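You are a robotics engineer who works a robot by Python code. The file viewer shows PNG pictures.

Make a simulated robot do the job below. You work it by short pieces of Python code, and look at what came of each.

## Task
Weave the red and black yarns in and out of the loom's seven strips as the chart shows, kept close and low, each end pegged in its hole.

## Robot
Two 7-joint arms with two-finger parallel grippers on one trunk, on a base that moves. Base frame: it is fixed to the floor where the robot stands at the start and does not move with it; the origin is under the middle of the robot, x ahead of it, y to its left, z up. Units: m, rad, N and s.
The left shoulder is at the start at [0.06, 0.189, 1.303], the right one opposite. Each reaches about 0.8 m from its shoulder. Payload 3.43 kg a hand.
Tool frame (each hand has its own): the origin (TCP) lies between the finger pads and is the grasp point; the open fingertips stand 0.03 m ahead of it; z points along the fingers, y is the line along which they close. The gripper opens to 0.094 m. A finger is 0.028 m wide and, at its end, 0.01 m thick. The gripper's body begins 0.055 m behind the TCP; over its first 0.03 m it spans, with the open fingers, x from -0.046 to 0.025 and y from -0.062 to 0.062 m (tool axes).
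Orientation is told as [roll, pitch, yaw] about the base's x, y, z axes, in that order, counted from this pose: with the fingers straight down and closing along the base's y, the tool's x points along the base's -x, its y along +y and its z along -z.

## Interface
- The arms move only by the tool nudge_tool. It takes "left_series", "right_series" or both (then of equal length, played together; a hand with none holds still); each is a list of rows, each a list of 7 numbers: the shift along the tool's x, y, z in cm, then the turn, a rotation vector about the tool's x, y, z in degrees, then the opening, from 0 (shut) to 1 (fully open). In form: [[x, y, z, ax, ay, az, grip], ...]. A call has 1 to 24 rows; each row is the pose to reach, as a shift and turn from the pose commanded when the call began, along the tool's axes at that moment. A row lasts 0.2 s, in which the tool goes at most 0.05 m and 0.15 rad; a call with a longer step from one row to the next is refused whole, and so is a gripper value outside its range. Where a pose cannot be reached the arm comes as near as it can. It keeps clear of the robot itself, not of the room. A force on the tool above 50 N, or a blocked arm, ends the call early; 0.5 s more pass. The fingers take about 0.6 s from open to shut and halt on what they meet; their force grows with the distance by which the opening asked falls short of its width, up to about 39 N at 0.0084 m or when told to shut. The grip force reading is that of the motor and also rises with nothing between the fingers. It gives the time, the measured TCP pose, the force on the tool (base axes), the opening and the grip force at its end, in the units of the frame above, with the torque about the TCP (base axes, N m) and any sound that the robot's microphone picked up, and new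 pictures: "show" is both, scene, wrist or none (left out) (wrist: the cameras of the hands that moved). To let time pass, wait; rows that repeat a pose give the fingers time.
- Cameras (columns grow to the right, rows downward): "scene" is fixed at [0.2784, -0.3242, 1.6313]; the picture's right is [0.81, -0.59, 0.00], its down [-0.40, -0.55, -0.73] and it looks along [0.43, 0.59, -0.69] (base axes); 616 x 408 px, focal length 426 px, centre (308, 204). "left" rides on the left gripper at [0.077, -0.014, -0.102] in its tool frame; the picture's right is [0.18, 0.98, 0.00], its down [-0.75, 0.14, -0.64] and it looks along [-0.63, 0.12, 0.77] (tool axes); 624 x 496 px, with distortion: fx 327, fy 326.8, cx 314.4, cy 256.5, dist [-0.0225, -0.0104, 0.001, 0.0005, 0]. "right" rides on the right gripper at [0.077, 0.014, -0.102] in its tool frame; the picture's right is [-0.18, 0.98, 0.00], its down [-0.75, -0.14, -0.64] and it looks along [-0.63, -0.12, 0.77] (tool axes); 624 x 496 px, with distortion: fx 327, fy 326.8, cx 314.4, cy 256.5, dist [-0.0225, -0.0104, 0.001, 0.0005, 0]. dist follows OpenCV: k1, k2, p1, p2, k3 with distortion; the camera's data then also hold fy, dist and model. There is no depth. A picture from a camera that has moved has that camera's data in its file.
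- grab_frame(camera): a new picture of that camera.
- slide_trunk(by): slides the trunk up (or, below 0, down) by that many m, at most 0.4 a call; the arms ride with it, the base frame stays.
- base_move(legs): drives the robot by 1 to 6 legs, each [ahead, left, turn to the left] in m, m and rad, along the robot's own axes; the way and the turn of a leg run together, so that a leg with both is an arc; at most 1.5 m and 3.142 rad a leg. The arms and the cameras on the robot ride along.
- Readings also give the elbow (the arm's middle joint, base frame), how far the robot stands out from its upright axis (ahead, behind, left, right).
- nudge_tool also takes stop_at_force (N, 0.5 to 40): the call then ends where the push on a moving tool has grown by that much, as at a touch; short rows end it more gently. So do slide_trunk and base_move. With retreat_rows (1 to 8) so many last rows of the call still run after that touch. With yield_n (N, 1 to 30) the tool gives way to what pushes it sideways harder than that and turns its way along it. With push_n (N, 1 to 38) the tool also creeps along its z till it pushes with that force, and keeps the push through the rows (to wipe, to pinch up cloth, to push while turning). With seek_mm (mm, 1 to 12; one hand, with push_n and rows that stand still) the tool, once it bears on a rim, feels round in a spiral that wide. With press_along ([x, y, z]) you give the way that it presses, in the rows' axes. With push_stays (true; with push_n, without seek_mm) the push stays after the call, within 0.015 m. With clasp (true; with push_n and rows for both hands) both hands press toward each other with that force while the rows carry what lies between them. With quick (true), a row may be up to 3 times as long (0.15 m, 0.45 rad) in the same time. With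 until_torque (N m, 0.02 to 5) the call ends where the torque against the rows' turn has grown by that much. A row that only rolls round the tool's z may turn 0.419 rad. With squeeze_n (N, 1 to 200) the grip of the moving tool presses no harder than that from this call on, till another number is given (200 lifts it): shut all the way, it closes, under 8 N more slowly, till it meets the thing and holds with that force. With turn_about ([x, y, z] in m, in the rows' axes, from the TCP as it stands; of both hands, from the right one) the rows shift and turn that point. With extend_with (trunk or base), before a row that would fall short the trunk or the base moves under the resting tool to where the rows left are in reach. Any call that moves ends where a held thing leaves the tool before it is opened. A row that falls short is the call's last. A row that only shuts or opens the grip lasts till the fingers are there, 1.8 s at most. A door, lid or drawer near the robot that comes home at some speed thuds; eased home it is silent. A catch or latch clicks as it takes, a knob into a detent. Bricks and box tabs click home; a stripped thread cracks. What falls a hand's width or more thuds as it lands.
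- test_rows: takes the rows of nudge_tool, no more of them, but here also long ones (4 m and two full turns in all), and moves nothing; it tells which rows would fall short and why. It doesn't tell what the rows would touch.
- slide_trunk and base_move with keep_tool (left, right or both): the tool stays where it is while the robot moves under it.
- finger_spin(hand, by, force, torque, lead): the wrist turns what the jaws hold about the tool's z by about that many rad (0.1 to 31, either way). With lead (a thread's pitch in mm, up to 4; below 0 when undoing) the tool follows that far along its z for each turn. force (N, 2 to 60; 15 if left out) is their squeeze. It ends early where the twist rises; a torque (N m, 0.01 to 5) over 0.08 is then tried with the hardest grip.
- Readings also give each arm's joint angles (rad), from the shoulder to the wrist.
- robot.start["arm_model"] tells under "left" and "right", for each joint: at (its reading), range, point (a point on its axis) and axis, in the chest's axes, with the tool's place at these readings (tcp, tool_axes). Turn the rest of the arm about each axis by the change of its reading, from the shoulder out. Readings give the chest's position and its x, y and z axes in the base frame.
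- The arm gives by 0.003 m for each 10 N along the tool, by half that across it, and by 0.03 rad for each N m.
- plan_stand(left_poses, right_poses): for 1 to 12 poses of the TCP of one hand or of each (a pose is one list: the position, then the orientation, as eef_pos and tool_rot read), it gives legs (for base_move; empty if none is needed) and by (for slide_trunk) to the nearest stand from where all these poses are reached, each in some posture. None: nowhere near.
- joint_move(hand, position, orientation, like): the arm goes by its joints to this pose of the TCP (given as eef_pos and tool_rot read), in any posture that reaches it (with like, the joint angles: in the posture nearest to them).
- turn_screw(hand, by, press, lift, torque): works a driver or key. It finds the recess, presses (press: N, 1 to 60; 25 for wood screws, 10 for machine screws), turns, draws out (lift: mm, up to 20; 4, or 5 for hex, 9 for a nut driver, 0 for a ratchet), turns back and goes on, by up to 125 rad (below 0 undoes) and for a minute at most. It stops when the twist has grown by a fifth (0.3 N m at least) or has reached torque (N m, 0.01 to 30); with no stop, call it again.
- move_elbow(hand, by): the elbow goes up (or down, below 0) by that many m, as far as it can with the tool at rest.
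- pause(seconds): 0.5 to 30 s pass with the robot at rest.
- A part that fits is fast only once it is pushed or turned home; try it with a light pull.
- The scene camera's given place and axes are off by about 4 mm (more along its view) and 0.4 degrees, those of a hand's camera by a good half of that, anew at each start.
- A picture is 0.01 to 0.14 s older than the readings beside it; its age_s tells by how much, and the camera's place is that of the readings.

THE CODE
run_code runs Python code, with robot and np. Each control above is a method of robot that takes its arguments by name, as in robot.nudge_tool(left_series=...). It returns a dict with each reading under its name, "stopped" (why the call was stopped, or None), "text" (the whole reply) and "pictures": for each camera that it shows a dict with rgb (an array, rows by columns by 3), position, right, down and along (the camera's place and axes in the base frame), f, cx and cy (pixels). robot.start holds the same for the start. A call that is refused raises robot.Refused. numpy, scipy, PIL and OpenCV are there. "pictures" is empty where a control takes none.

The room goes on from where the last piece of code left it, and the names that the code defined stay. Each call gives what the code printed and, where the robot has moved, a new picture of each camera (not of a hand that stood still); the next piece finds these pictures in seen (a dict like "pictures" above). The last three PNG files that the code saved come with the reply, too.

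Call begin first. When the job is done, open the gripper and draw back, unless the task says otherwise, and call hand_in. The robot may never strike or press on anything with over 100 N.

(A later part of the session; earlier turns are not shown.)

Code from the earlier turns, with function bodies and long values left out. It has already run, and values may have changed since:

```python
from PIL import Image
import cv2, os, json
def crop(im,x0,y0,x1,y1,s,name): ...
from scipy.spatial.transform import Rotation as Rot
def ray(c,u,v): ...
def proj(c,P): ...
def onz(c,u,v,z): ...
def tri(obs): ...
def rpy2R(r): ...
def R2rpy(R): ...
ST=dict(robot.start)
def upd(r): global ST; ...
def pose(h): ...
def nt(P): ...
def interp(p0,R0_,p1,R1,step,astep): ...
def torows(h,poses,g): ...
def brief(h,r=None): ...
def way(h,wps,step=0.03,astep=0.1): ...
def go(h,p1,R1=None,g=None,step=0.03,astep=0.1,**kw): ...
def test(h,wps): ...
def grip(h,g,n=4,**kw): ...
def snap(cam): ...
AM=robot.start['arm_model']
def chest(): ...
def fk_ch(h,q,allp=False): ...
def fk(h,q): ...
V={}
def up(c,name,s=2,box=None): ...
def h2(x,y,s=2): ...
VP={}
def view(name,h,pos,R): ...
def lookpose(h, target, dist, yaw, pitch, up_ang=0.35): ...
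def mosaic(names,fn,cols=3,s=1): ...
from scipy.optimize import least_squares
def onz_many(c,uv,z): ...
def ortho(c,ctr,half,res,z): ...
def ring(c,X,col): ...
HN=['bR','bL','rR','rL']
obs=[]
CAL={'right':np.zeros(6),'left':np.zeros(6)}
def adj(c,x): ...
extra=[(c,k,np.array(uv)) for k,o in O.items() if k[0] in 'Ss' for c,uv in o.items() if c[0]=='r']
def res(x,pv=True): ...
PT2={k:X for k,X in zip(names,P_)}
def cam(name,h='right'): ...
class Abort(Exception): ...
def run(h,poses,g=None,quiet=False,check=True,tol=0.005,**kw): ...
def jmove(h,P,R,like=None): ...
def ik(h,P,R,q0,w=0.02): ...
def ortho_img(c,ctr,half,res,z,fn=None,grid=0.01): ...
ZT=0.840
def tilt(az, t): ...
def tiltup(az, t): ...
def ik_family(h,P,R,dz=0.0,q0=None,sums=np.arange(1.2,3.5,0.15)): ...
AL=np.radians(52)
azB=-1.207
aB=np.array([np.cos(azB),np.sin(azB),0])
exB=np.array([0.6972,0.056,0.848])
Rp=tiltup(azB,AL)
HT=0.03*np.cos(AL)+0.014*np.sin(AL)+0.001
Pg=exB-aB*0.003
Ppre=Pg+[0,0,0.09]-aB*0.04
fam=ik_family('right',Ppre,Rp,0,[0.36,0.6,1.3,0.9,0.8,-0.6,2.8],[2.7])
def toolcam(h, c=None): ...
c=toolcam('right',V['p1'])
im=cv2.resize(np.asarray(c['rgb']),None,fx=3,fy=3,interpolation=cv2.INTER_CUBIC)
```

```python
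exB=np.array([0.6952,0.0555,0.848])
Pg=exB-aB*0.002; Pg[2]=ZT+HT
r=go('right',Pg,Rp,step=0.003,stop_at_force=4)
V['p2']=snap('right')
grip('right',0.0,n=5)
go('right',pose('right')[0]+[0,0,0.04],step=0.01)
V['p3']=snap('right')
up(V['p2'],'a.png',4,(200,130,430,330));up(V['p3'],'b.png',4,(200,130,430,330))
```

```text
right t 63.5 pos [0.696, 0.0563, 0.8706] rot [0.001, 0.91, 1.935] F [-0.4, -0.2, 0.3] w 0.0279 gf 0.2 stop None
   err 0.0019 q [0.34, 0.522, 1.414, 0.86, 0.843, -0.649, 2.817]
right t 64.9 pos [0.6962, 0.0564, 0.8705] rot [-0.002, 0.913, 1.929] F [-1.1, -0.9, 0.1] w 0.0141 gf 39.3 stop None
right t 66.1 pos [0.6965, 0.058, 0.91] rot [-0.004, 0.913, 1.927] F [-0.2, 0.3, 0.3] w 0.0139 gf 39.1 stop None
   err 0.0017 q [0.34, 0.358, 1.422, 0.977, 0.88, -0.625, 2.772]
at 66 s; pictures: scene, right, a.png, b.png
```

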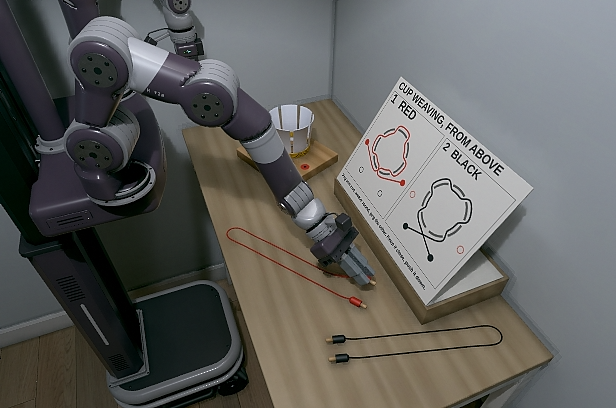

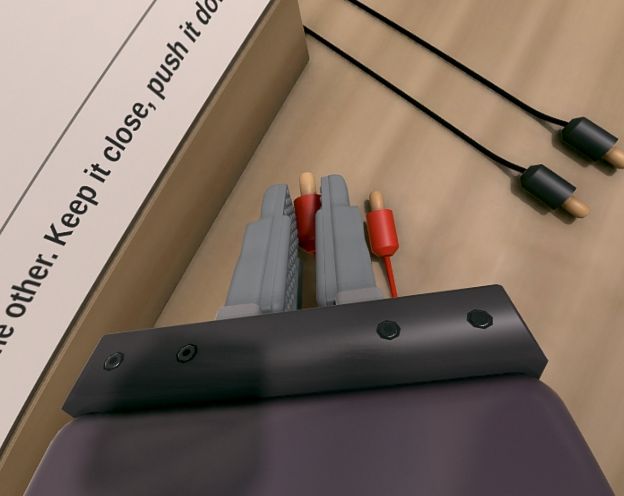

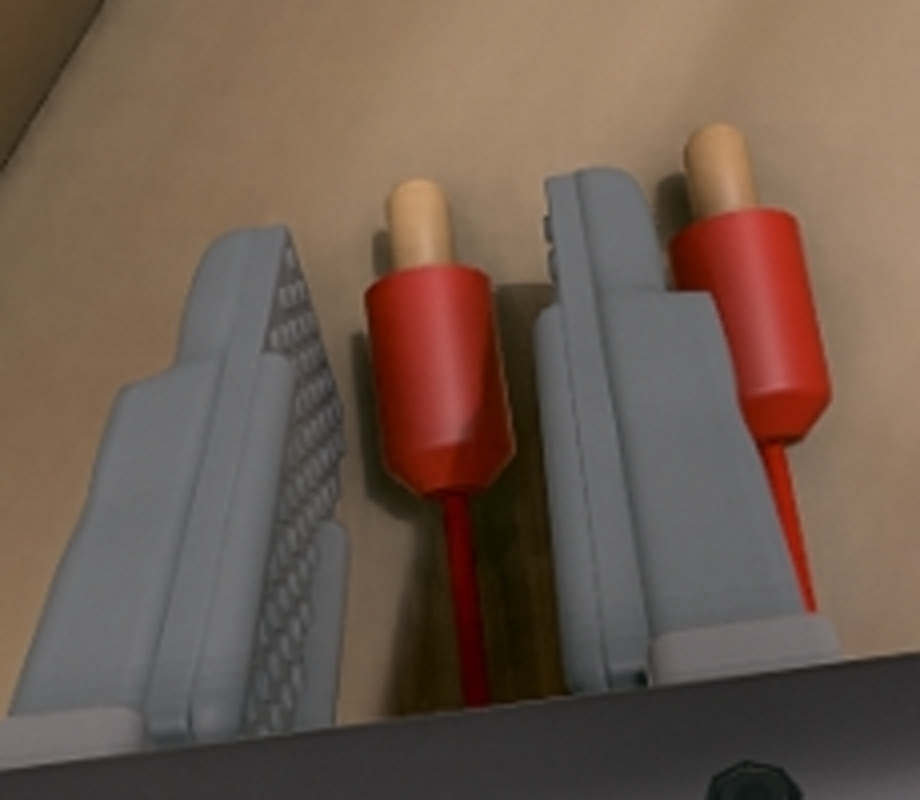

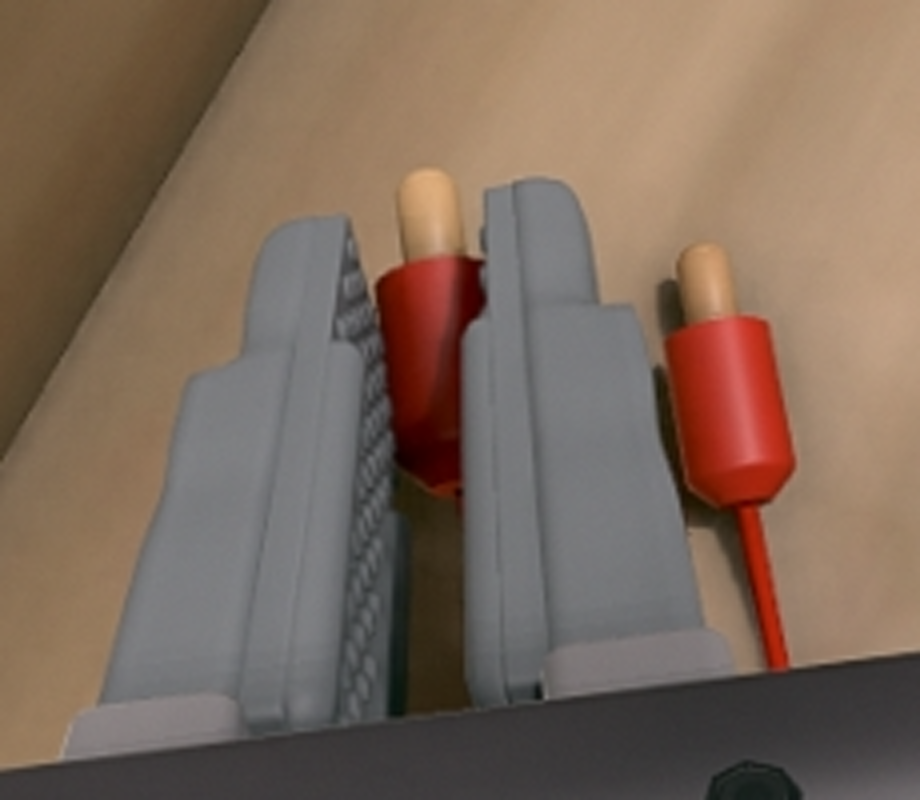

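```python
tg=[0.82,0.54,0.87]
go('left',[0.70,0.70,1.09])
for nm,(yaw,pit,dist) in dict(l1=(-0.6,0,0.33),l2=(-1.3,0,0.33),l3=(-0.1,0,0.33),l4=(0.6,0,0.33),l5=(-0.3,0.15,0.30)).items():
    P,R=lookpose('left',tg,dist,yaw,pit); print(nm,P)
    view(nm,'left',P,R)
print(ST['left_joint angles'])
mosaic(['l1','l2','l3','l4','l5'],'a.png')
```

```text
left t 67.9 pos [0.6999, 0.7001, 1.0881] rot [0.0, 0.002, -0.257] F [-0.5, -0.3, 0.6] w 0.0939 gf 0.1 stop None
   err 0.0019 q [0.003, 0.082, 0.068, 2.391, 0.002, 0.6, -0.003]
l1 [0.7883 0.5528 1.0791]
l2 [0.804  0.5702 1.0791]
l3 [0.786  0.536  1.0791]
l4 [0.7966 0.5151 1.0791]
l5 [0.8221 0.5337 1.0523]
left hand would fall short: row 10 (row 10: joint 3, 6 at its end (1 is at the shoulder); short by 0.003 m and 0.052 rad; the last pose is in reach with the trunk moved by 0.05 m; with extend_with the robot looks for a place from which the rows are in reach)
Traceback (most recent call last):
  File "code22", line 6, in <module>
    view(nm,'left',P,R)
    ~~~~^^^^^^^^^^^^^^^
  File "code10", line 4, in view
    go(h,pos,R,quiet=True); r=upd(robot.pause(seconds=0.5)); V[name]=snap(h); VP[name]=(h,)+pose(h)
    ~~^^^^^^^^^^^^^^^^^^^^
  File "code4", line 43, in go
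    return run(h,way(h,[(p1,R1)],step,astep),g,**kw)
  File "code14", line 11, in run
    if 'every row is in reach' not in t: print(t); raise Abort('reach')
                                                   ^^^^^^^^^^^^^^^^^^^^
Abort: reach
at 79 s; pictures: scene, left
```

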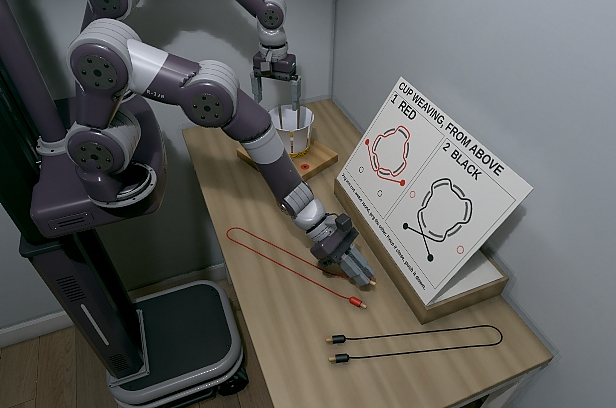

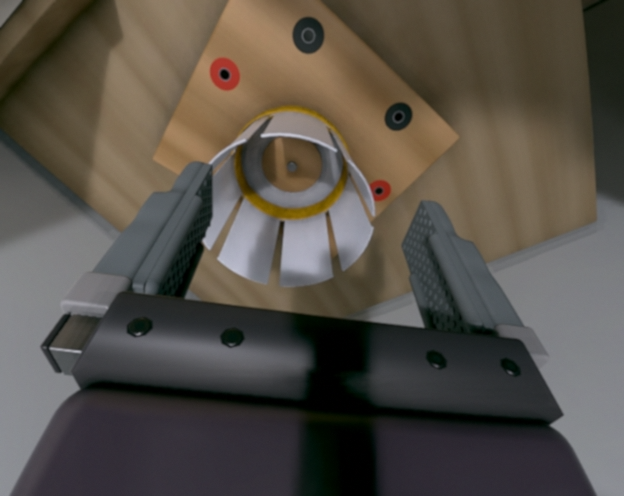

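```python
go('left',[0.733,0.627,1.06],rpy2R([0,0,-0.6]),g=0.0)
go('left',[0.733,0.627,0.912],step=0.025)
r=go('left',[0.733,0.627,0.885],step=0.0015,stop_at_force=3)
r=upd(robot.pause(seconds=0.6)); brief('left')
ZB=pose('left')[0][2]-0.03; print('board',ZB)
go('left',[0.72,0.64,1.05],g=1.0)
for v in ['l0','l1','l2','l3','l4']:
    for k in HN:
        X=PT2[k].copy()
        uv=proj(V[v],X)[0]
        if not(15<uv[0]<610 and 15<uv[1]<480): continue
        o=ring(V[v],X,k[0])
        if o: obs.append((v,k,o[0])); print(v,k,o[0],(o[0]-uv).round(1),round(o[1],4),round(o[2],5))
```

```text
left t 81.8 pos [0.7323, 0.6289, 1.0586] rot [-0.007, -0.008, -0.601] F [1.1, -0.3, 0.7] w 0.0 gf 30.4 stop None
   err 0.0025 q [-0.188, 0.232, 0.183, 2.162, 0.016, 0.555, -0.169]
left t 84.0 pos [0.7338, 0.6252, 0.9133] rot [-0.006, -0.006, -0.599] F [0.8, -0.7, 0.6] w 0.0 gf 30.1 stop None
   err 0.0024 q [-0.199, 0.599, 0.387, 2.032, 0.056, 0.117, -0.199]
left t 86.6 pos [0.7342, 0.627, 0.8998] rot [-0.004, -0.008, -0.6] F [-0.1, 0.0, 0.6] w 0.0 gf 30.3 stop stopped in row 10 (left hand): the force on the tool changed by as much as was asked; the commanded pose now lies on the row's line, as far along as the tool got
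   err 0.0148 q [-0.192, 0.628, 0.408, 2.011, 0.075, 0.087, -0.223]
left t 87.2 pos [0.7343, 0.627, 0.9001] rot [-0.004, -0.007, -0.599] F [-0.7, 0.1, 0.5] w 0.0 gf 30.1 stop None
board 0.8701
left t 88.9 pos [0.7203, 0.6427, 1.0505] rot [-0.002, -0.007, -0.599] F [0.7, 0.4, -0.3] w 0.0937 gf 0.1 stop None
   err 0.0028 q [-0.168, 0.206, 0.232, 2.213, 0.012, 0.483, -0.185]
l0 bR [ 90.5519 131.4376] [3.  4.1] 0.0108 0.0002
l0 bL [173.8603 110.6765] [2.4 4.4] 0.0112 0.00017
l0 rL [230.1164 159.85  ] [1.5 3.4] 0.0125 0.00011
l1 bR [228.4383 115.6737] [3.1 4.3] 0.0113 0.0001
l1 bL [326.2572  47.9646] [1.4 5.9] 0.0116 9e-05
l1 rR [239.9279 190.1618] [2.5 2.6] 0.0123 8e-05
l1 rL [402.1409  94.9426] [-0.2  4.6] 0.0124 9e-05
l2 bR [238.209  170.8942] [1.1 2.6] 0.0111 0.00013
l2 bL [260.9779  62.8381] [0.9 4.8] 0.0117 0.0001
l2 rL [351.1992  39.8129] [-0.9  5.3] 0.0124 8e-05
l3 bR [246.4843  72.2019] [2.  5.7] 0.0115 0.0001
l3 bL [368.6718  65.439 ] [-0.3  5.4] 0.0115 9e-05
l3 rR [217.7398 149.3596] [2.3 3.9] 0.0124 7e-05
l3 rL [406.5085 140.4361] [-0.8  3.2] 0.0124 0.0001
l4 bR [307.9387  35.1464] [0.6 7.7] 0.0116 8e-05
l4 bL [398.0086 116.3504] [-1.  5.] 0.0112 0.0001
l4 rR [224.4223  73.9673] [2.4 6.8] 0.0124 7e-05
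at 89 s; pictures: scene, left
```

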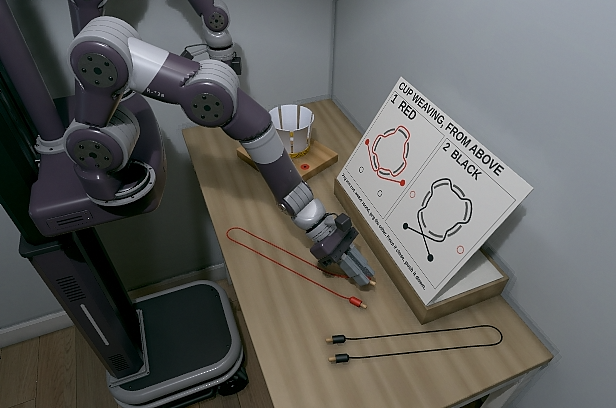

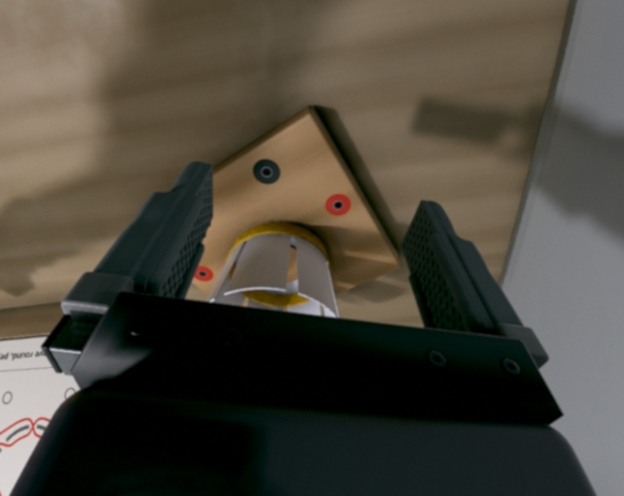

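```python
ZB=0.870
names=sorted(set(k for _,k,_ in obs+extra)); vn=sorted(set(v for v,_,_ in obs+extra))
def tc_nom(h):
    old=CAL[h]; CAL[h]=np.zeros(6); c=toolcam(h); CAL[h]=old; return c
TN={h:tc_nom(h) for h in CAL}
tips={'right':[((-0.0471),(205,198.5)),((0.0471),(411,161.5))],'left':[(-0.047,(212.5,165)),(0.047,(420,201))]}
def res(x):
    cal={'r':x[:6],'l':x[6:12]}; xt=x[12]; P=x[13:13+3*len(names)].reshape(-1,3); dv=x[13+3*len(names):].reshape(-1,6); out=[]
    cams={v:adj(V[v],cal[v[0]]+dv[i]) for i,v in enumerate(vn)}
    for v,k,uv in obs: out+=list((proj(cams[v],P[names.index(k)])[0]-uv)/0.3)
    for v,k,uv in extra: out+=list((proj(cams[v],P[names.index(k)])[0]-uv)/0.7)
    for h in tips:
        c=adj(TN[h],cal[h[0]])
        for y,uv in tips[h]: out+=list((proj(c,[xt,y*1.01,0.03])[0]-uv)/1.5)
    out.append((xt-0.0135)/0.001)
    for c in cal.values(): out+=list(c[:3]/0.005)+list(c[3:]/0.01)
    out+=list((dv[:,:3]/0.0006).ravel())+list((dv[:,3:]/0.002).ravel())
    zs=np.array([P[names.index(k),2] for k in HN]); out+=list((zs-ZB-0.0003)/0.0002)
    return np.array(out)
x0=np.concatenate([CAL['right'],np.zeros(6),[0.0135]]+[PT2[k] for k in names]+[np.zeros(6*len(vn))])
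s=least_squares(res,x0,x_scale=0.001)
print(s.cost,s.x[:13]); CAL['right']=s.x[:6].copy(); CAL['left']=s.x[6:12].copy()
PT2={k:X for k,X in zip(names,s.x[13:13+3*len(names)].reshape(-1,3))}
Q=np.array([PT2[k] for k in names if k[0]=='S'])
f=least_squares(lambda x:np.linalg.norm(Q[:,:2]-x[:2],axis=1)-x[2],[0.85,0.54,0.067]); print(f.x,Q[:,2].mean())
CC=f.x[:2]
for k in names:
    d=PT2[k][:2]-CC; print(k,PT2[k],round(np.linalg.norm(d),4),round(np.degrees(np.arctan2(d[1],d[0]))%360,1))
```

```text
15.181191498137158 [ 0.0015 -0.0001 -0.005   0.001   0.0068  0.0054 -0.0006 -0.0013 -0.0036  0.0038  0.0005  0.0018  0.0134]
[0.8515 0.5396 0.0667] 0.9795606051832788
S1b [0.8126 0.4854 0.9784] 0.0666 234.3
S2a [0.8213 0.4793 0.9788] 0.0674 243.4
S2b [0.869  0.4758 0.9798] 0.0661 285.4
S3b [0.9124 0.5134 0.9799] 0.0663 336.8
S4a [0.9166 0.5235 0.9795] 0.0671 346.2
S4b [0.9107 0.5711 0.9791] 0.0671 28.1
S5a [0.9046 0.5804 0.9796] 0.067 37.6
S5b [0.8621 0.605  0.981 ] 0.0663 80.8
S6a [0.8519 0.606  0.981 ] 0.0664 89.7
S6b [0.8069 0.5896 0.979 ] 0.0671 131.7
S7a [0.7998 0.5816 0.9798] 0.0666 140.9
S7b [0.785  0.5359 0.9788] 0.0666 183.2
bL [0.7494 0.579  0.8703] 0.1094 158.9
bR [0.7627 0.4758 0.8703] 0.1093 215.7
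rL [0.8098 0.6272 0.8703] 0.0971 115.4
rR [0.8332 0.4446 0.8703] 0.0966 259.1
screw [0.8508 0.5395 0.8813] 0.0007 183.2
at 89 s; pictures: none, as the robot has not moved
```

```python
CC=np.array([0.8513,0.5396]); G0=np.radians(187.4); DG=2*np.pi/7; ZR=0.980; RR=0.067
def gang(k): return G0+k*DG
def pol(a,r,z): return np.array([CC[0]+r*np.cos(a),CC[1]+r*np.sin(a),z])
print(tri([(cam('r2'),*h2(543,407)),(cam('r3'),*h2(529,277))]))
print(tri([(cam('r2'),*h2(650,407)),(cam('r3'),*h2(643,277)),(cam('r1'),*h2(689,537))]))
print(tri([(cam('r1'),*h2(641,348)),(cam('r8'),946-624,639-496),(cam('r4'),316,126)]))
for X in [tri([(cam('r2'),*h2(650,407)),(cam('r3'),*h2(643,277)),(cam('r1'),*h2(689,537))])[0],tri([(cam('r1'),*h2(641,348)),(cam('r8'),946-624,639-496),(cam('r4'),316,126)])[0]]: print(np.linalg.norm(X[:2]-CC))
def overlay(c,curves,s=3,box=None,col=(0,255,0)):
    im=cv2.resize(np.asarray(c['rgb']),None,fx=s,fy=s,interpolation=cv2.INTER_CUBIC)
    for Q in curves:
        uv=(proj(c,Q)+0.5)*s-0.5
        for u,v in uv:
            if abs(u)<1e4 and abs(v)<1e4: cv2.circle(im,(int(round(u)),int(round(v))),1,col,-1)
    if box: im=im[box[1]*s:box[3]*s,box[0]*s:box[2]*s]
    return np.ascontiguousarray(im)
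def circ(r,z,n=70): return np.array([pol(a,r,z) for a in np.linspace(0,2*np.pi,n,endpoint=False)])
Image.fromarray(overlay(cam('r9'),[circ(RR,ZR),circ(0.052,0.902),circ(0.048,0.87)],4,(170,30,450,310))).save('a.png')
up(V['r8'],'b.png',4,(170,30,450,310))
```

```text
(array([0.9065, 0.5204, 0.8891]), [0.0002, 0.0002])
(array([0.8996, 0.5701, 0.8918]), [0.0004, 0.0002, 0.0002])
(array([0.7954, 0.5326, 0.8983]), [0.0004, 0.0002, 0.0003])
0.057135107012943075
0.05637855809849605
at 89 s; pictures: a.png, b.png
```

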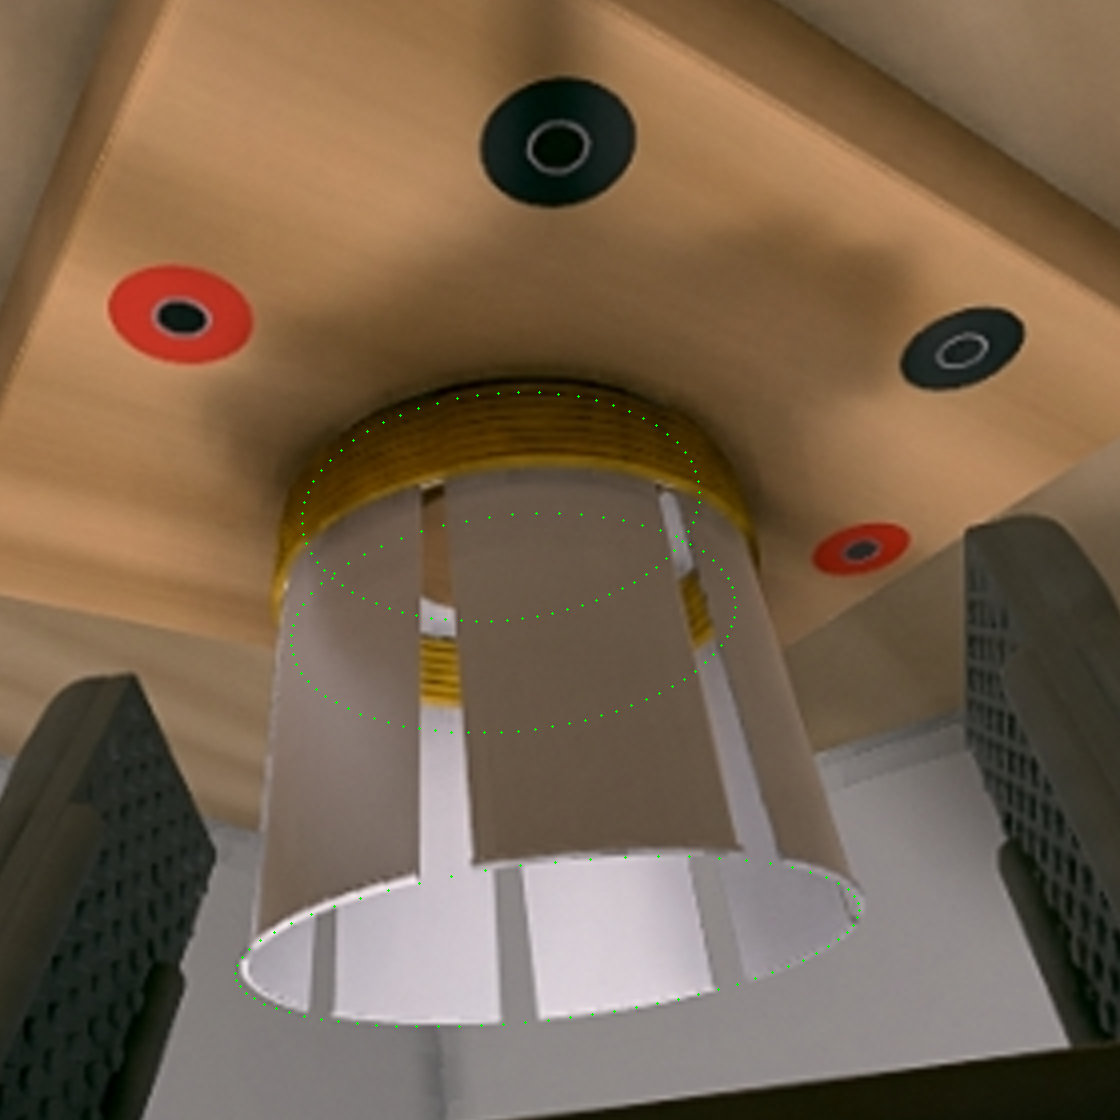

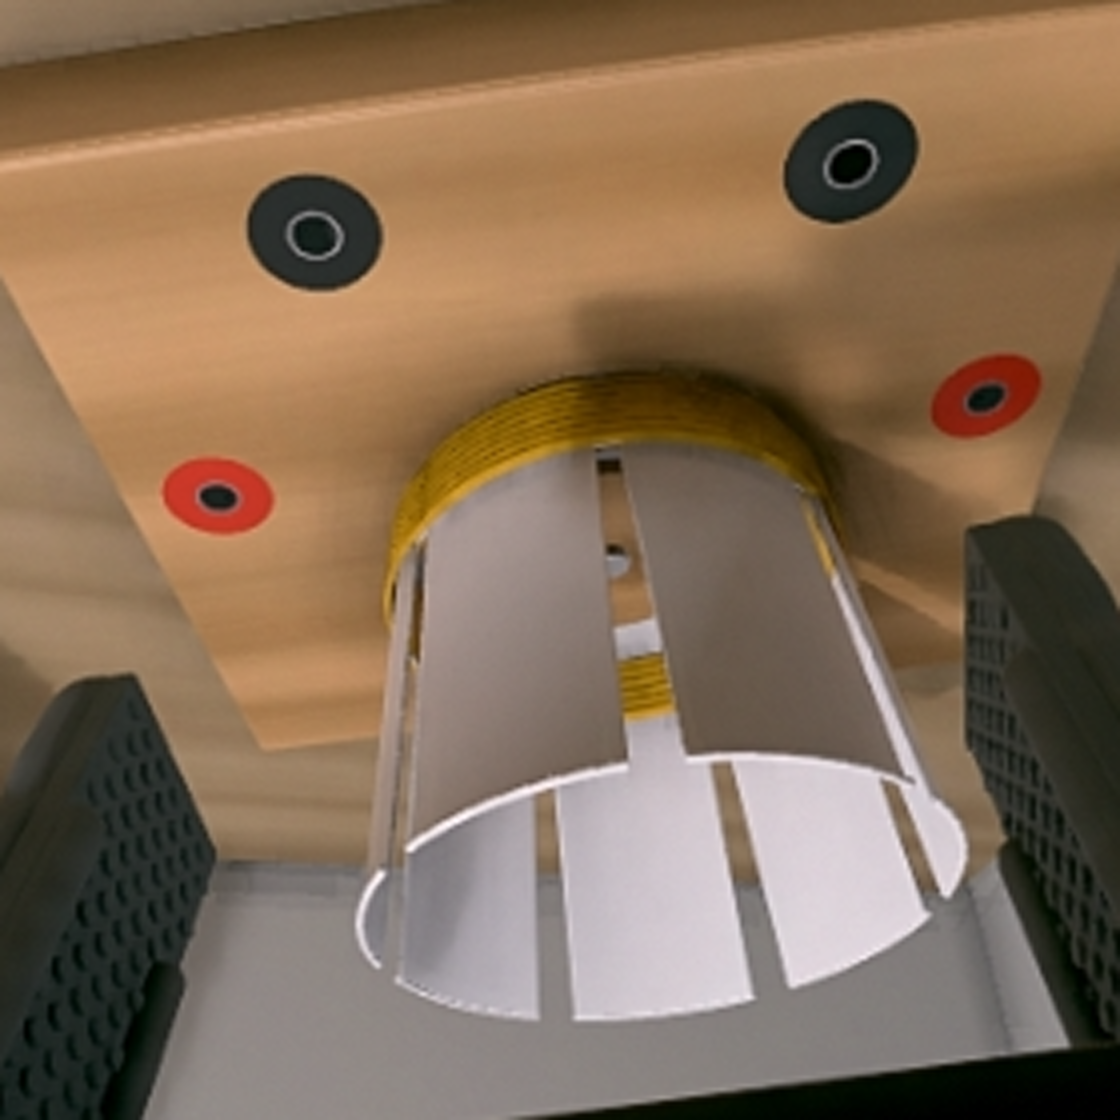

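```python
ZS=0.895; RS=0.0555
def atr(az,t,roll): return tilt(az,t)@Rot.from_euler('z',roll).as_matrix()
def ppath(keys,step=0.025,astep=0.1):
    # keys: list of [x,y,z,az,tilt,roll]
    keys=np.array(keys,float); out=[]
    for a,b in zip(keys[:-1],keys[1:]):
        n=int(max(1,np.ceil(np.linalg.norm(b[:3]-a[:3])/step),np.ceil(np.abs(b[3:]-a[3:]).sum()/astep)))
        for i in range(1,n+1):
            k=a+(b-a)*i/n; out.append((k[:3],atr(*k[3:])))
    return out
go('left',[0.69,0.72,1.08],rpy2R([0,0,-0.6]))
P,R=pose('right')
run('right',ppath([list(P)+[azB,AL,np.pi],[0.67,0.20,1.0,-1.0,AL,np.pi-0.3],[0.69,0.30,1.0,-0.6,AL,np.pi/2]]))
V['c1']=snap('scene')
run('right',ppath([[0.69,0.30,1.0,-0.6,AL,np.pi/2],[0.71,0.42,0.99,-0.1,0.75,0]]))
print(ST['right_joint angles'])
up(V['c1'],'a.png',3,(150,80,420,330));up(snap('scene'),'b.png',3,(150,80,420,330))
```

```text
left t 89.9 pos [0.6881, 0.7185, 1.0781] rot [-0.001, 0.0, -0.597] F [-0.2, 0.8, 0.9] w 0.0937 gf 0.1 stop None
   err 0.0031 q [0.063, 0.003, 0.215, 2.386, 0.0, 0.536, -0.405]
right t 95.1 pos [0.6884, 0.3011, 1.0015] rot [0.908, 0.004, -2.169] F [-0.5, -0.1, -0.6] w 0.0139 gf 38.9 stop None
   err 0.0025 q [-0.218, -0.031, 1.134, 2.002, 0.571, -0.88, 1.55]
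right t 100.3 pos [0.7097, 0.4182, 0.9901] rot [-0.002, -0.749, -0.095] F [-0.4, 0.4, -0.7] w 0.0142 gf 39.3 stop None
   err 0.0018 q [-0.412, 0.113, 0.897, 2.096, 0.262, -0.716, -0.016]
[-0.412, 0.113, 0.897, 2.096, 0.262, -0.716, -0.016]
at 101 s; pictures: scene, right, left, a.png, b.png
```

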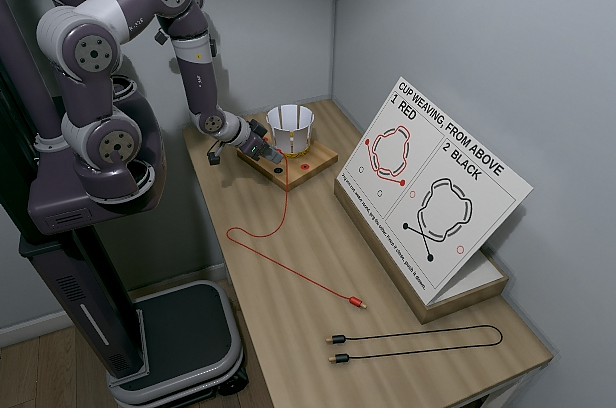

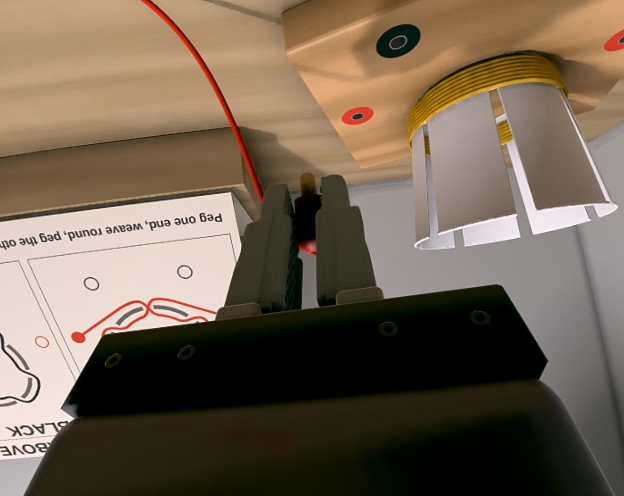

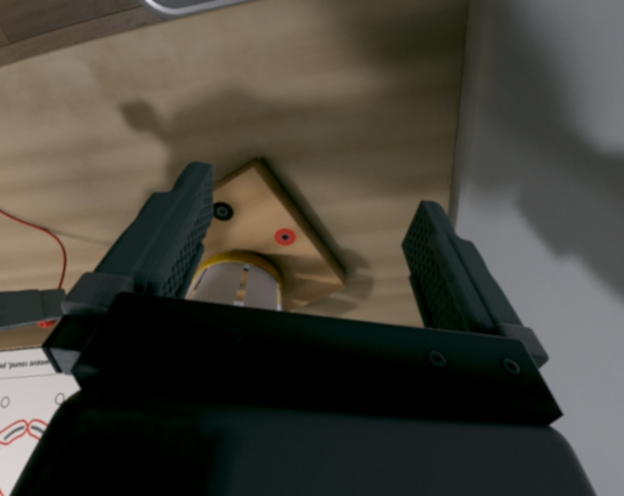

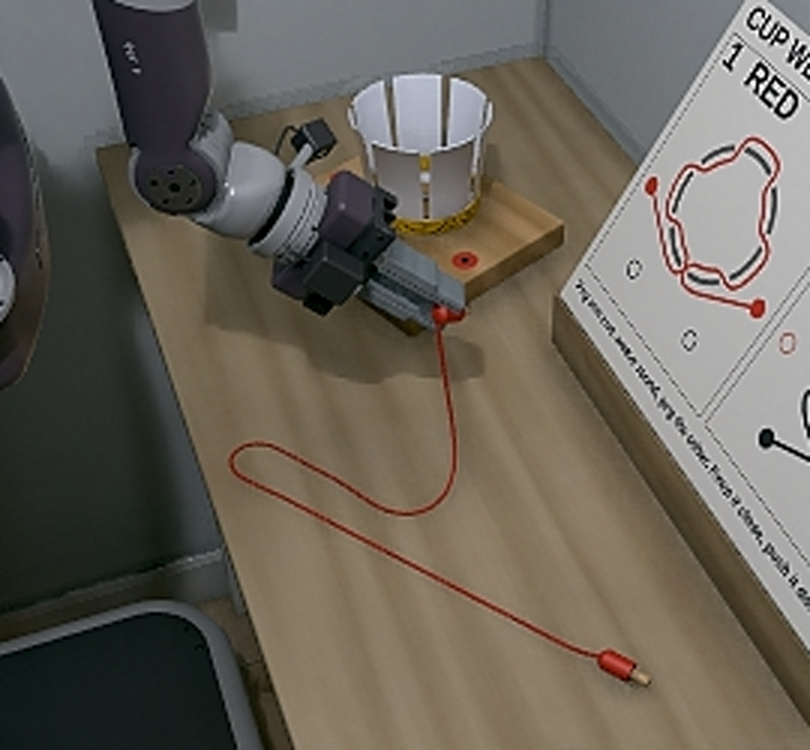

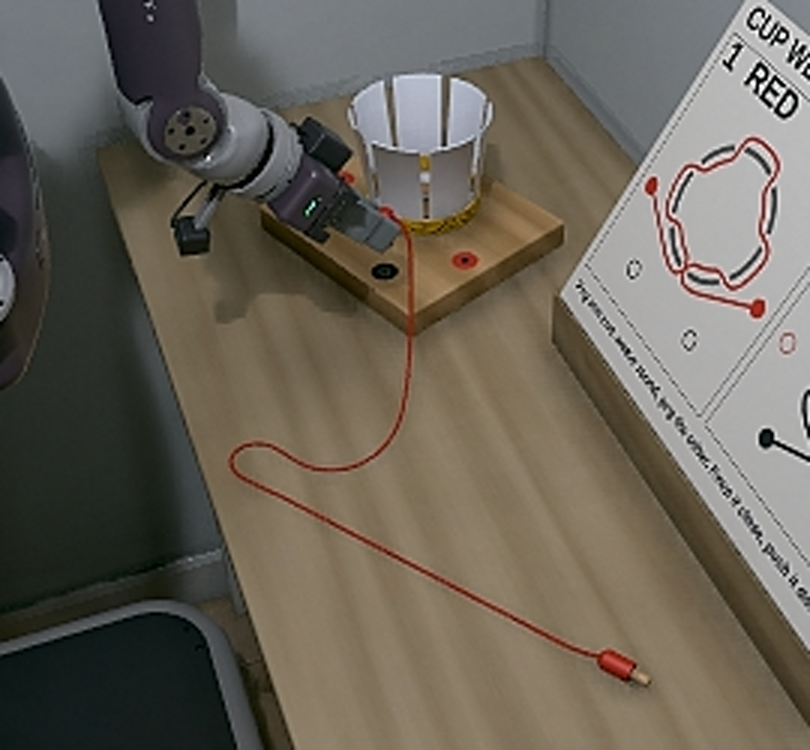

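```python
Pr,Rr=pose('right')
pegw=Pr+Rr@np.array([0.0,0,0.035])
P,R=lookpose('left',pegw,0.30,-1.65,-0.65,0.35); print(P,R2rpy(R))
for q,m in ik_family('left',P,R,0,[0.3,0.3,0.5,2,1.2,-0.7,0],np.arange(2.3,3.2,0.15)): print(q,round(m,2))
for q,m in ik_family('left',P,R,0,[0.3,0.3,0.5,2,-1.5,0.7,1],np.arange(2.3,3.2,0.15)): print(q,round(m,2))
print(ST['left_joint angles'])
```

```text
[0.7382 0.544  1.0943] [ 0.   -0.65 -1.65]
[-0.0607 -0.4066  1.3277  1.3789 -2.2735 -0.8796  1.2237] -0.09
[-0.0607 -0.1613  0.9344  1.6769 -2.1648 -0.7888  1.0622] 0.15
[-0.0607  0.1775  0.3698  2.0527 -2.0253 -0.7134  0.8718] 0.49
[-0.0607 -0.4066  1.3277  1.3789 -2.2735 -0.8796  1.2237] -0.09
[-0.0607 -0.1613  0.9344  1.6769 -2.1648 -0.7888  1.0622] 0.15
[-0.0607  0.1775  0.3698  2.0527 -2.0253 -0.7134  0.8718] 0.49
[0.061, -0.051, 0.328, 2.325, -0.005, 0.539, -0.396]
at 101 s; pictures: none, as the robot has not moved
```

```python
P,R=lookpose('left',pegw,0.32,-1.65,-0.65,0.35)
go('left',P,R); V['pl']=snap('left'); V['pr']=snap('right'); upd(robot.pause(seconds=0.5))
print(ST['left_joint angles'])
Pr,Rr=pose('right')
def plane_img(c,O_,ex,ey,half,res,grid=0.01):
    # image of the plane through O_ with axes ex (right) and ey (down)
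    n=int(2*half/res); g=(np.arange(n)-(n-1)/2)*res
    X,Y=np.meshgrid(g,g); P=O_+X[...,None]*ex+Y[...,None]*ey
    uv=proj(c,P.reshape(-1,3)).reshape(n,n,2).astype(np.float32)
    im=cv2.remap(np.asarray(c['rgb']),uv[...,0],uv[...,1],cv2.INTER_CUBIC)
    k=int(half/grid)
    for i in range(-k,k+1):
        for j in range(-k,k+1):
            cv2.circle(im,(int(round(i*grid/res+(n-1)/2)),int(round(j*grid/res+(n-1)/2))),3 if i==0 and j==0 else 1,(0,255,255),-1)
    return im
def gam(im,g=0.6): return (255*(np.asarray(im)/255.)**g).astype(np.uint8)
Image.fromarray(gam(plane_img(cam('pl','left'),Pr,Rr[:,0],Rr[:,2],0.06,0.00012))).save('a.png')
```

```text
left t 104.1 pos [0.7378, 0.5596, 1.1067] rot [0.002, -0.652, -1.655] F [0.0, -0.3, 0.2] w 0.0937 gf 0.2 stop None
   err 0.0019 q [-0.01, -0.014, 0.602, 1.918, 1.002, 0.784, -2.176]
[-0.012, -0.014, 0.602, 1.92, 1.002, 0.782, -2.175]
at 105 s; pictures: scene, left, a.png
```

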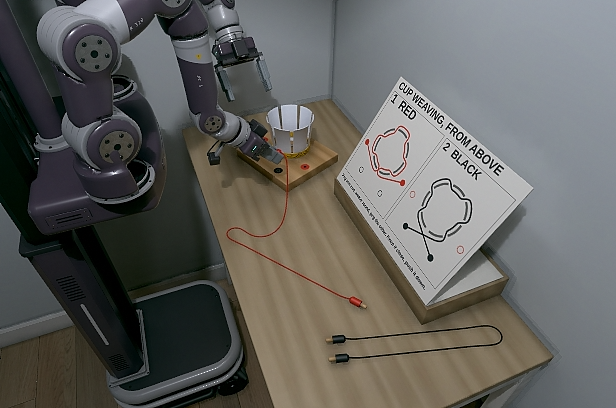

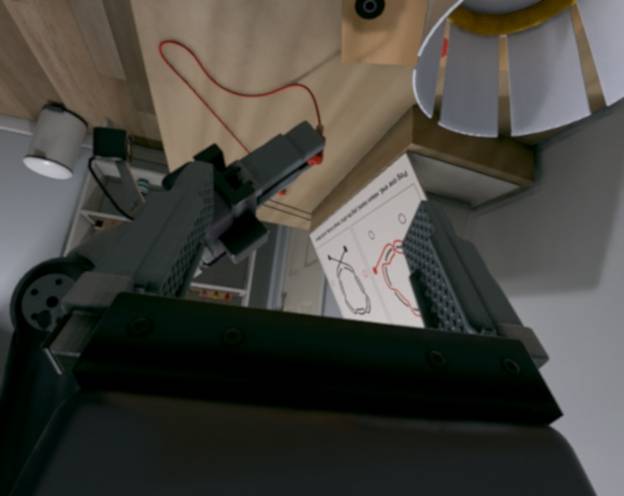

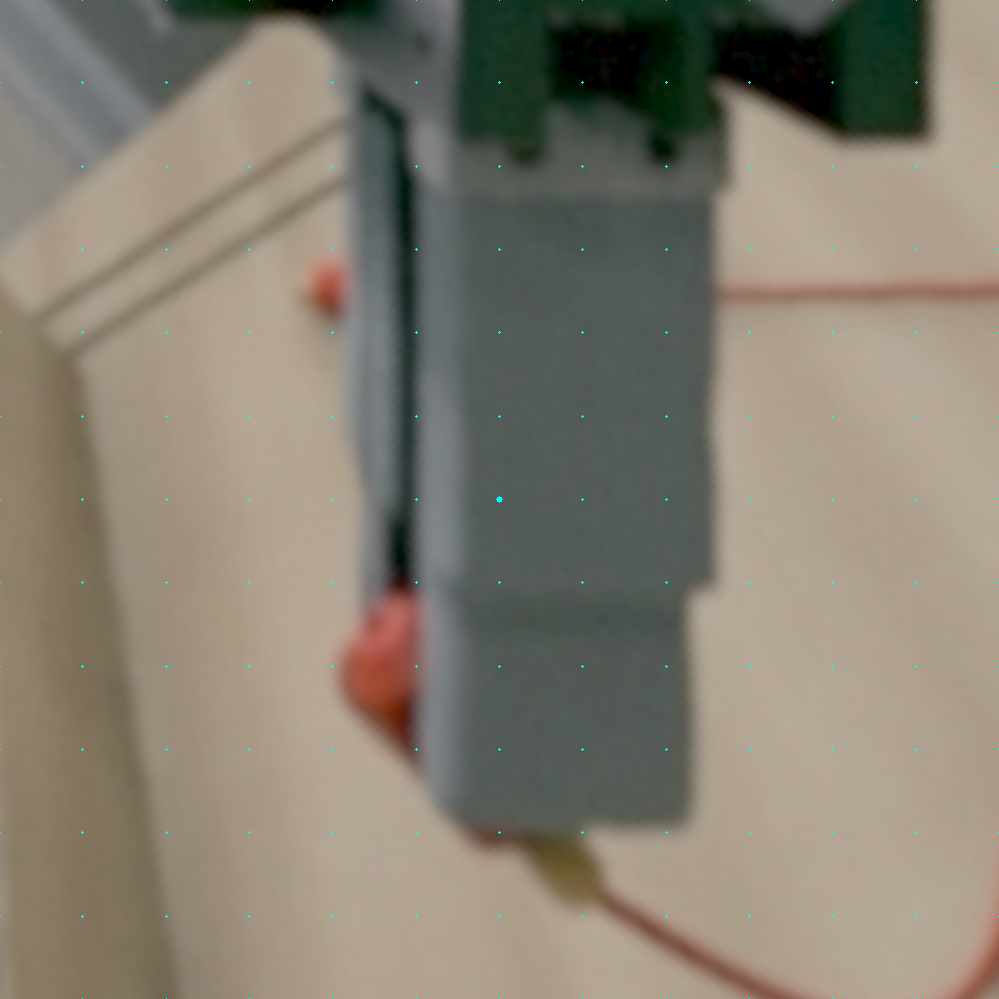

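```python
tcR=toolcam('right')
o,d=ray(tcR,307.3,172); nom=np.array([0.010,0,0.0485]); tipT=o+d*((nom-o)@d); print(tipT)
Pl=np.array([0.78,0.76,1.33]); Rl=tilt(-0.15,1.25)
fam=ik_family('left',Pl,Rl,0,[0.3,-0.1,0.5,2,0,-0.7,0],np.arange(1.7,2.9,0.15))
for q,m in fam: print(q,round(m,2))
Ri=tilt(-0.45,np.radians(38))
Pi=PT2['rL']-Ri@tipT
for q,m in ik_family('right',Pi,Ri,0,[-0.9,0.6,0.5,2,1.2,-0.7,-0.3],np.arange(2.3,3.3,0.15)): print('R',q,round(m,2))
```

```text
[0.0088 0.0008 0.048 ]
[ 0.4412 -1.3423  1.2341  1.8082  1.0042  0.3763 -1.0793] -1.03
[ 0.4413 -1.0725  0.89    2.0325  1.392   0.3206 -1.4911] -0.76
[ 0.441  -0.7471  0.4267  2.3204 -1.2989 -0.3276  1.176 ] -0.43
R [-1.0019  0.5413  1.5102  0.2486  2.2224 -0.8036 -1.2985] 0.15
R [-1.0019  0.5684  1.2327  0.6488  2.0911 -0.7204 -1.1174] 0.43
R [-1.0019  0.7012  0.8392  1.0596  1.9254 -0.6565 -0.9034] 0.82
R [-1.0019  1.0435  0.0984  1.608   1.7288 -0.6182 -0.6592] 0.55
at 105 s; pictures: none, as the robot has not moved
```

```python
Pl=np.array([0.93,0.73,1.33]); Rl=tilt(-0.08,1.3)
fam=ik_family('left',Pl,Rl,0,[0.2,0.0,0.5,2,0,-0.7,0],np.arange(1.7,2.9,0.15))
for q,m in fam: print(q,round(m,2))
q=max(fam,key=lambda a:a[1])[0]
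go('left',[0.76,0.70,1.15],rpy2R([0,-0.1,-0.6]))
jmove('left',Pl,Rl,like=q)
PARKL=(Pl,Rl,q)
T38=np.radians(38)
P,R=pose('right')
Pi=PT2['rL']-Ri@tipT
run('right',ppath([list(P)+[-0.1,0.75,0],[0.70,0.55,0.99,-0.1,T38,0],[0.73,0.64,0.97,-0.3,T38,0],list(Pi+[0,0,0.025])+[-0.45,T38,0]]))
print(ST['right_joint angles'])
V['i0']=snap('right'); up(V['i0'],'a.png',4,(200,80,430,300))
```

```text
[ 0.1915 -0.9275  1.6777  0.9498  0.0893  0.1423 -0.0918] -0.61
[ 0.1914 -0.7479  1.3426  1.2552 -0.9909 -0.0151  0.9875] -0.43
[ 0.1914 -0.5159  0.9423  1.5737 -0.0802 -0.1588  0.0759] -0.2
[ 0.1915 -0.1795  0.3579  1.9716 -0.0418 -0.3085  0.0365] 0.13
left t 107.5 pos [0.7611, 0.7002, 1.1517] rot [0.003, -0.101, -0.604] F [0.7, -1.1, -0.1] w 0.0937 gf 0.1 stop None
   err 0.0020 q [0.077, -0.04, 0.264, 2.046, 0.054, 0.78, -0.457]
left t 109.2 pos [0.9303, 0.7316, 1.3306] rot [-0.013, -1.292, -0.068] F [-0.1, -0.8, 0.2] w 0.0937 gf 0.1 stop None
   q [0.195, -0.178, 0.347, 1.976, -0.065, -0.297, 0.061]
right t 112.4 pos [0.7881, 0.6333, 0.9356] rot [0.003, -0.662, -0.45] F [-0.1, 0.2, -0.2] w 0.014 gf 39.0 stop None
   err 0.0044 q [-0.998, 0.892, 0.258, 1.56, 1.778, -0.621, -0.724]
[-0.998, 0.892, 0.258, 1.56, 1.778, -0.621, -0.724]
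at 112 s; pictures: scene, right, left, a.png
```

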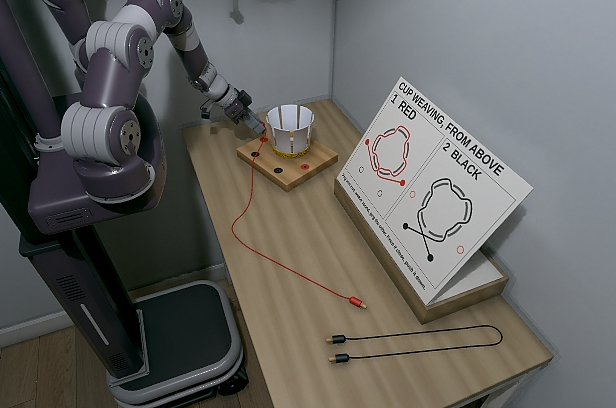

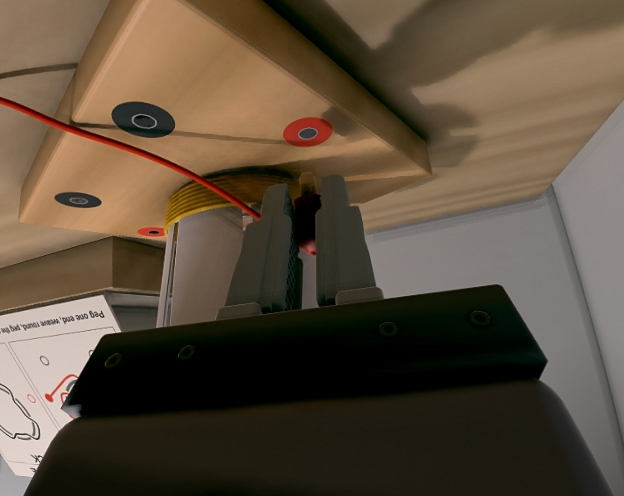

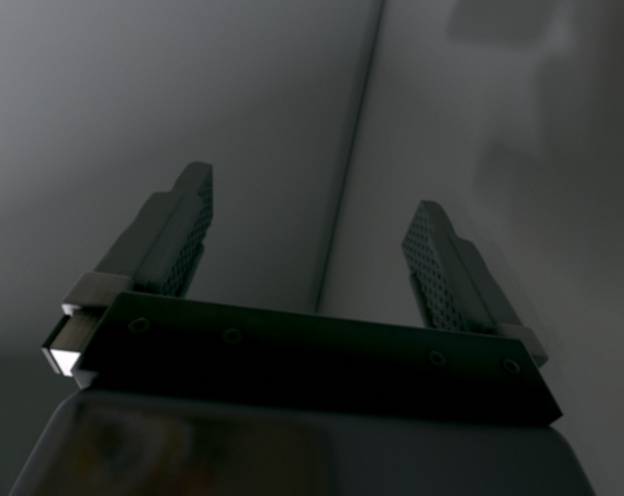

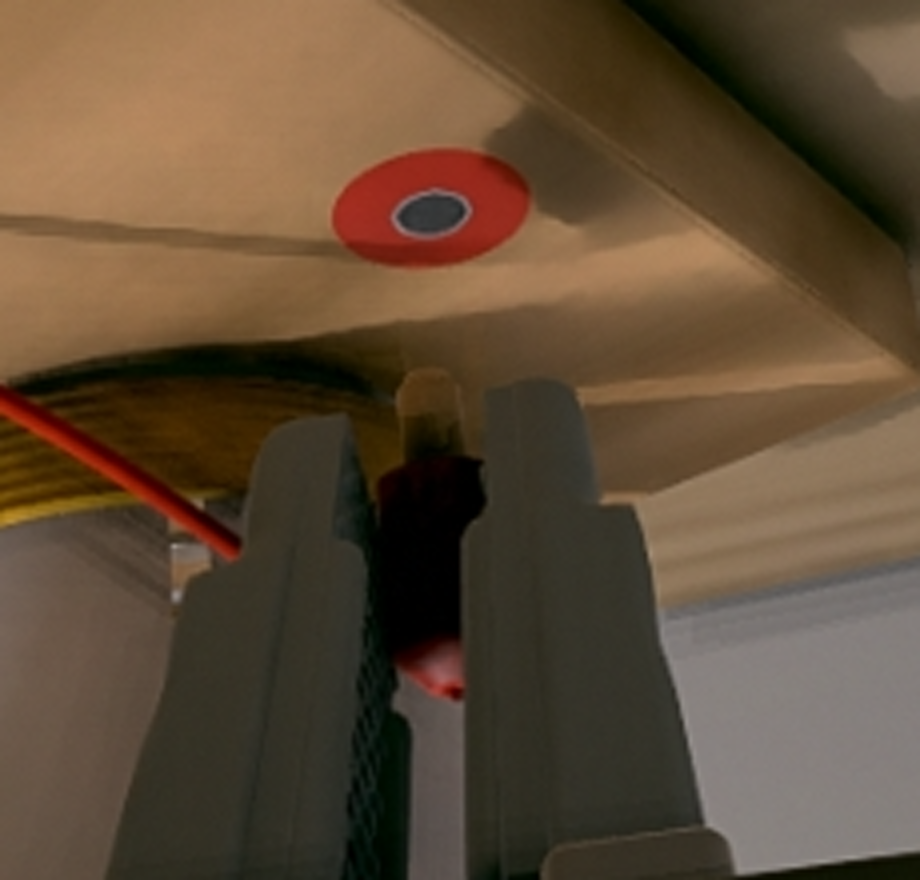

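```python
def wcam(h,c):
    # calibrated camera placed by the present tool reading
    P,R=pose(h); t=toolcam(h,c); d=dict(t)
    d['position']=P+R@t['position']
    for k in('right','down','along'): d[k]=R@t[k]
    return d
aT=np.array([np.sin(T38),0,np.cos(T38)])
o,d=ray(tcR,307.2,180); nom=np.array([0.010,0,0.0485])-0.0037*aT; sc=o+d*((nom-o)@d); tipT=sc+0.0037*aT; print(tipT)
def hole_off(h,key,tipT):
    c=wcam(h,snap(h)); X=PT2[key].copy(); o=ring(c,X,key[0])
    if o is None: print('no ring'); return None,c
    Hh=onz(c,*o[0],ZB+0.0003); P,R=pose(h); tip=P+R@tipT
    print('hole',Hh,'r',round(o[1],4),'tip',tip,'off',Hh-tip); return Hh-tip,c
def rel(h,d,g=None,step=0.004,**kw):
    P,R=pose(h); return go(h,P+np.array(d),R,g=g,step=step,**kw)
off,c=hole_off('right','rL',tipT)
rel('right',off+[0,0,0.008])
off,c=hole_off('right','rL',tipT)
up(c,'a.png',6,(240,110,380,250))
```

```text
[0.0084 0.0002 0.0477]
hole [0.81   0.6268 0.8703] r 0.0129 tip [0.8087 0.6237 0.8928] off [ 0.0013  0.0031 -0.0225]
right t 114.2 pos [0.7905, 0.6387, 0.922] rot [0.001, -0.662, -0.448] F [-0.4, 0.2, -0.5] w 0.014 gf 39.4 stop None
   err 0.0028 q [-1.004, 0.939, 0.258, 1.52, 1.772, -0.621, -0.714]
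hole [0.8109 0.6271 0.8703] r 0.0129 tip [0.8111 0.6291 0.8792] off [-0.0002 -0.002  -0.0089]
at 114 s; pictures: scene, right, a.png
```

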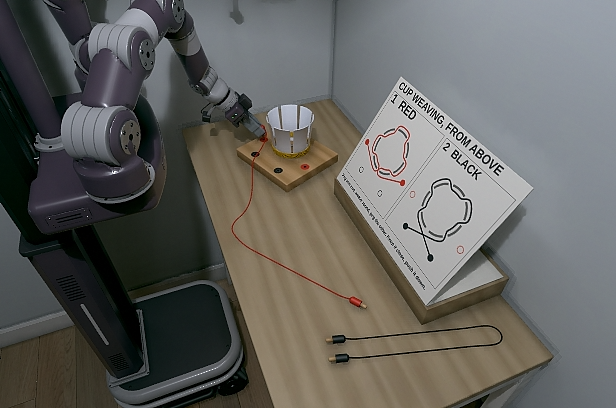

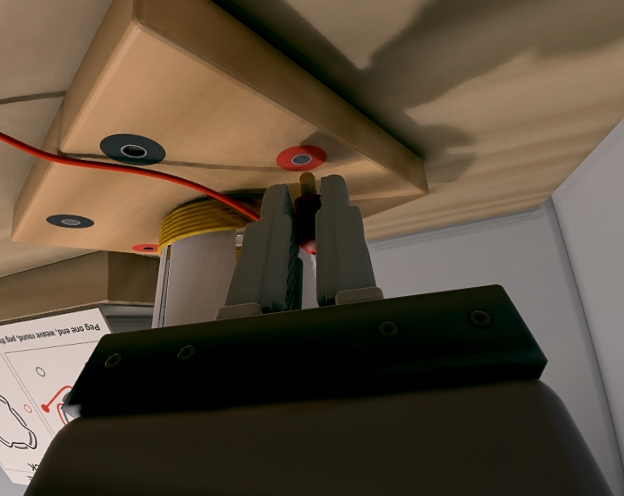

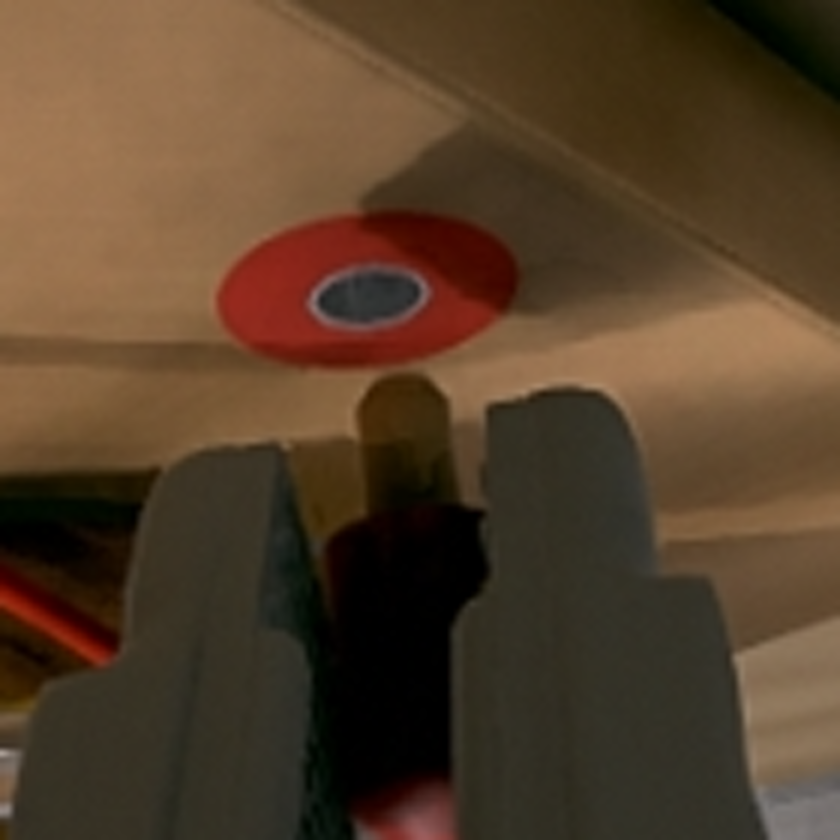

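```python
rel('right',[off[0],off[1],-0.005])
off,c=hole_off('right','rL',tipT)
if np.linalg.norm(off[:2])>0.0008:
    rel('right',[off[0]*0.8,off[1]*0.8,0]); off,c=hole_off('right','rL',tipT)
up(c,'a.png',6,(240,110,380,250))
r=rel('right',[0,0,off[2]-0.0125],step=0.0015,stop_at_force=8)
print(r['text'][-300:])
r=upd(robot.pause(seconds=0.6)); brief('right'); P,R=pose('right'); print(P+R@tipT)
up(snap('right'),'b.png',6,(240,110,380,250))
```

```text
right t 114.9 pos [0.7886, 0.6362, 0.9158] rot [0.001, -0.662, -0.448] F [0.2, 1.1, 0.2] w 0.014 gf 39.0 stop None
   err 0.0021 q [-1.002, 0.942, 0.272, 1.518, 1.749, -0.618, -0.686]
no ring
Traceback (most recent call last):
  File "code32", line 4, in <module>
    if np.linalg.norm(off[:2])>0.0008:
                      ~~~^^^^
TypeError: 'NoneType' object is not subscriptable
at 115 s; pictures: scene, right
```

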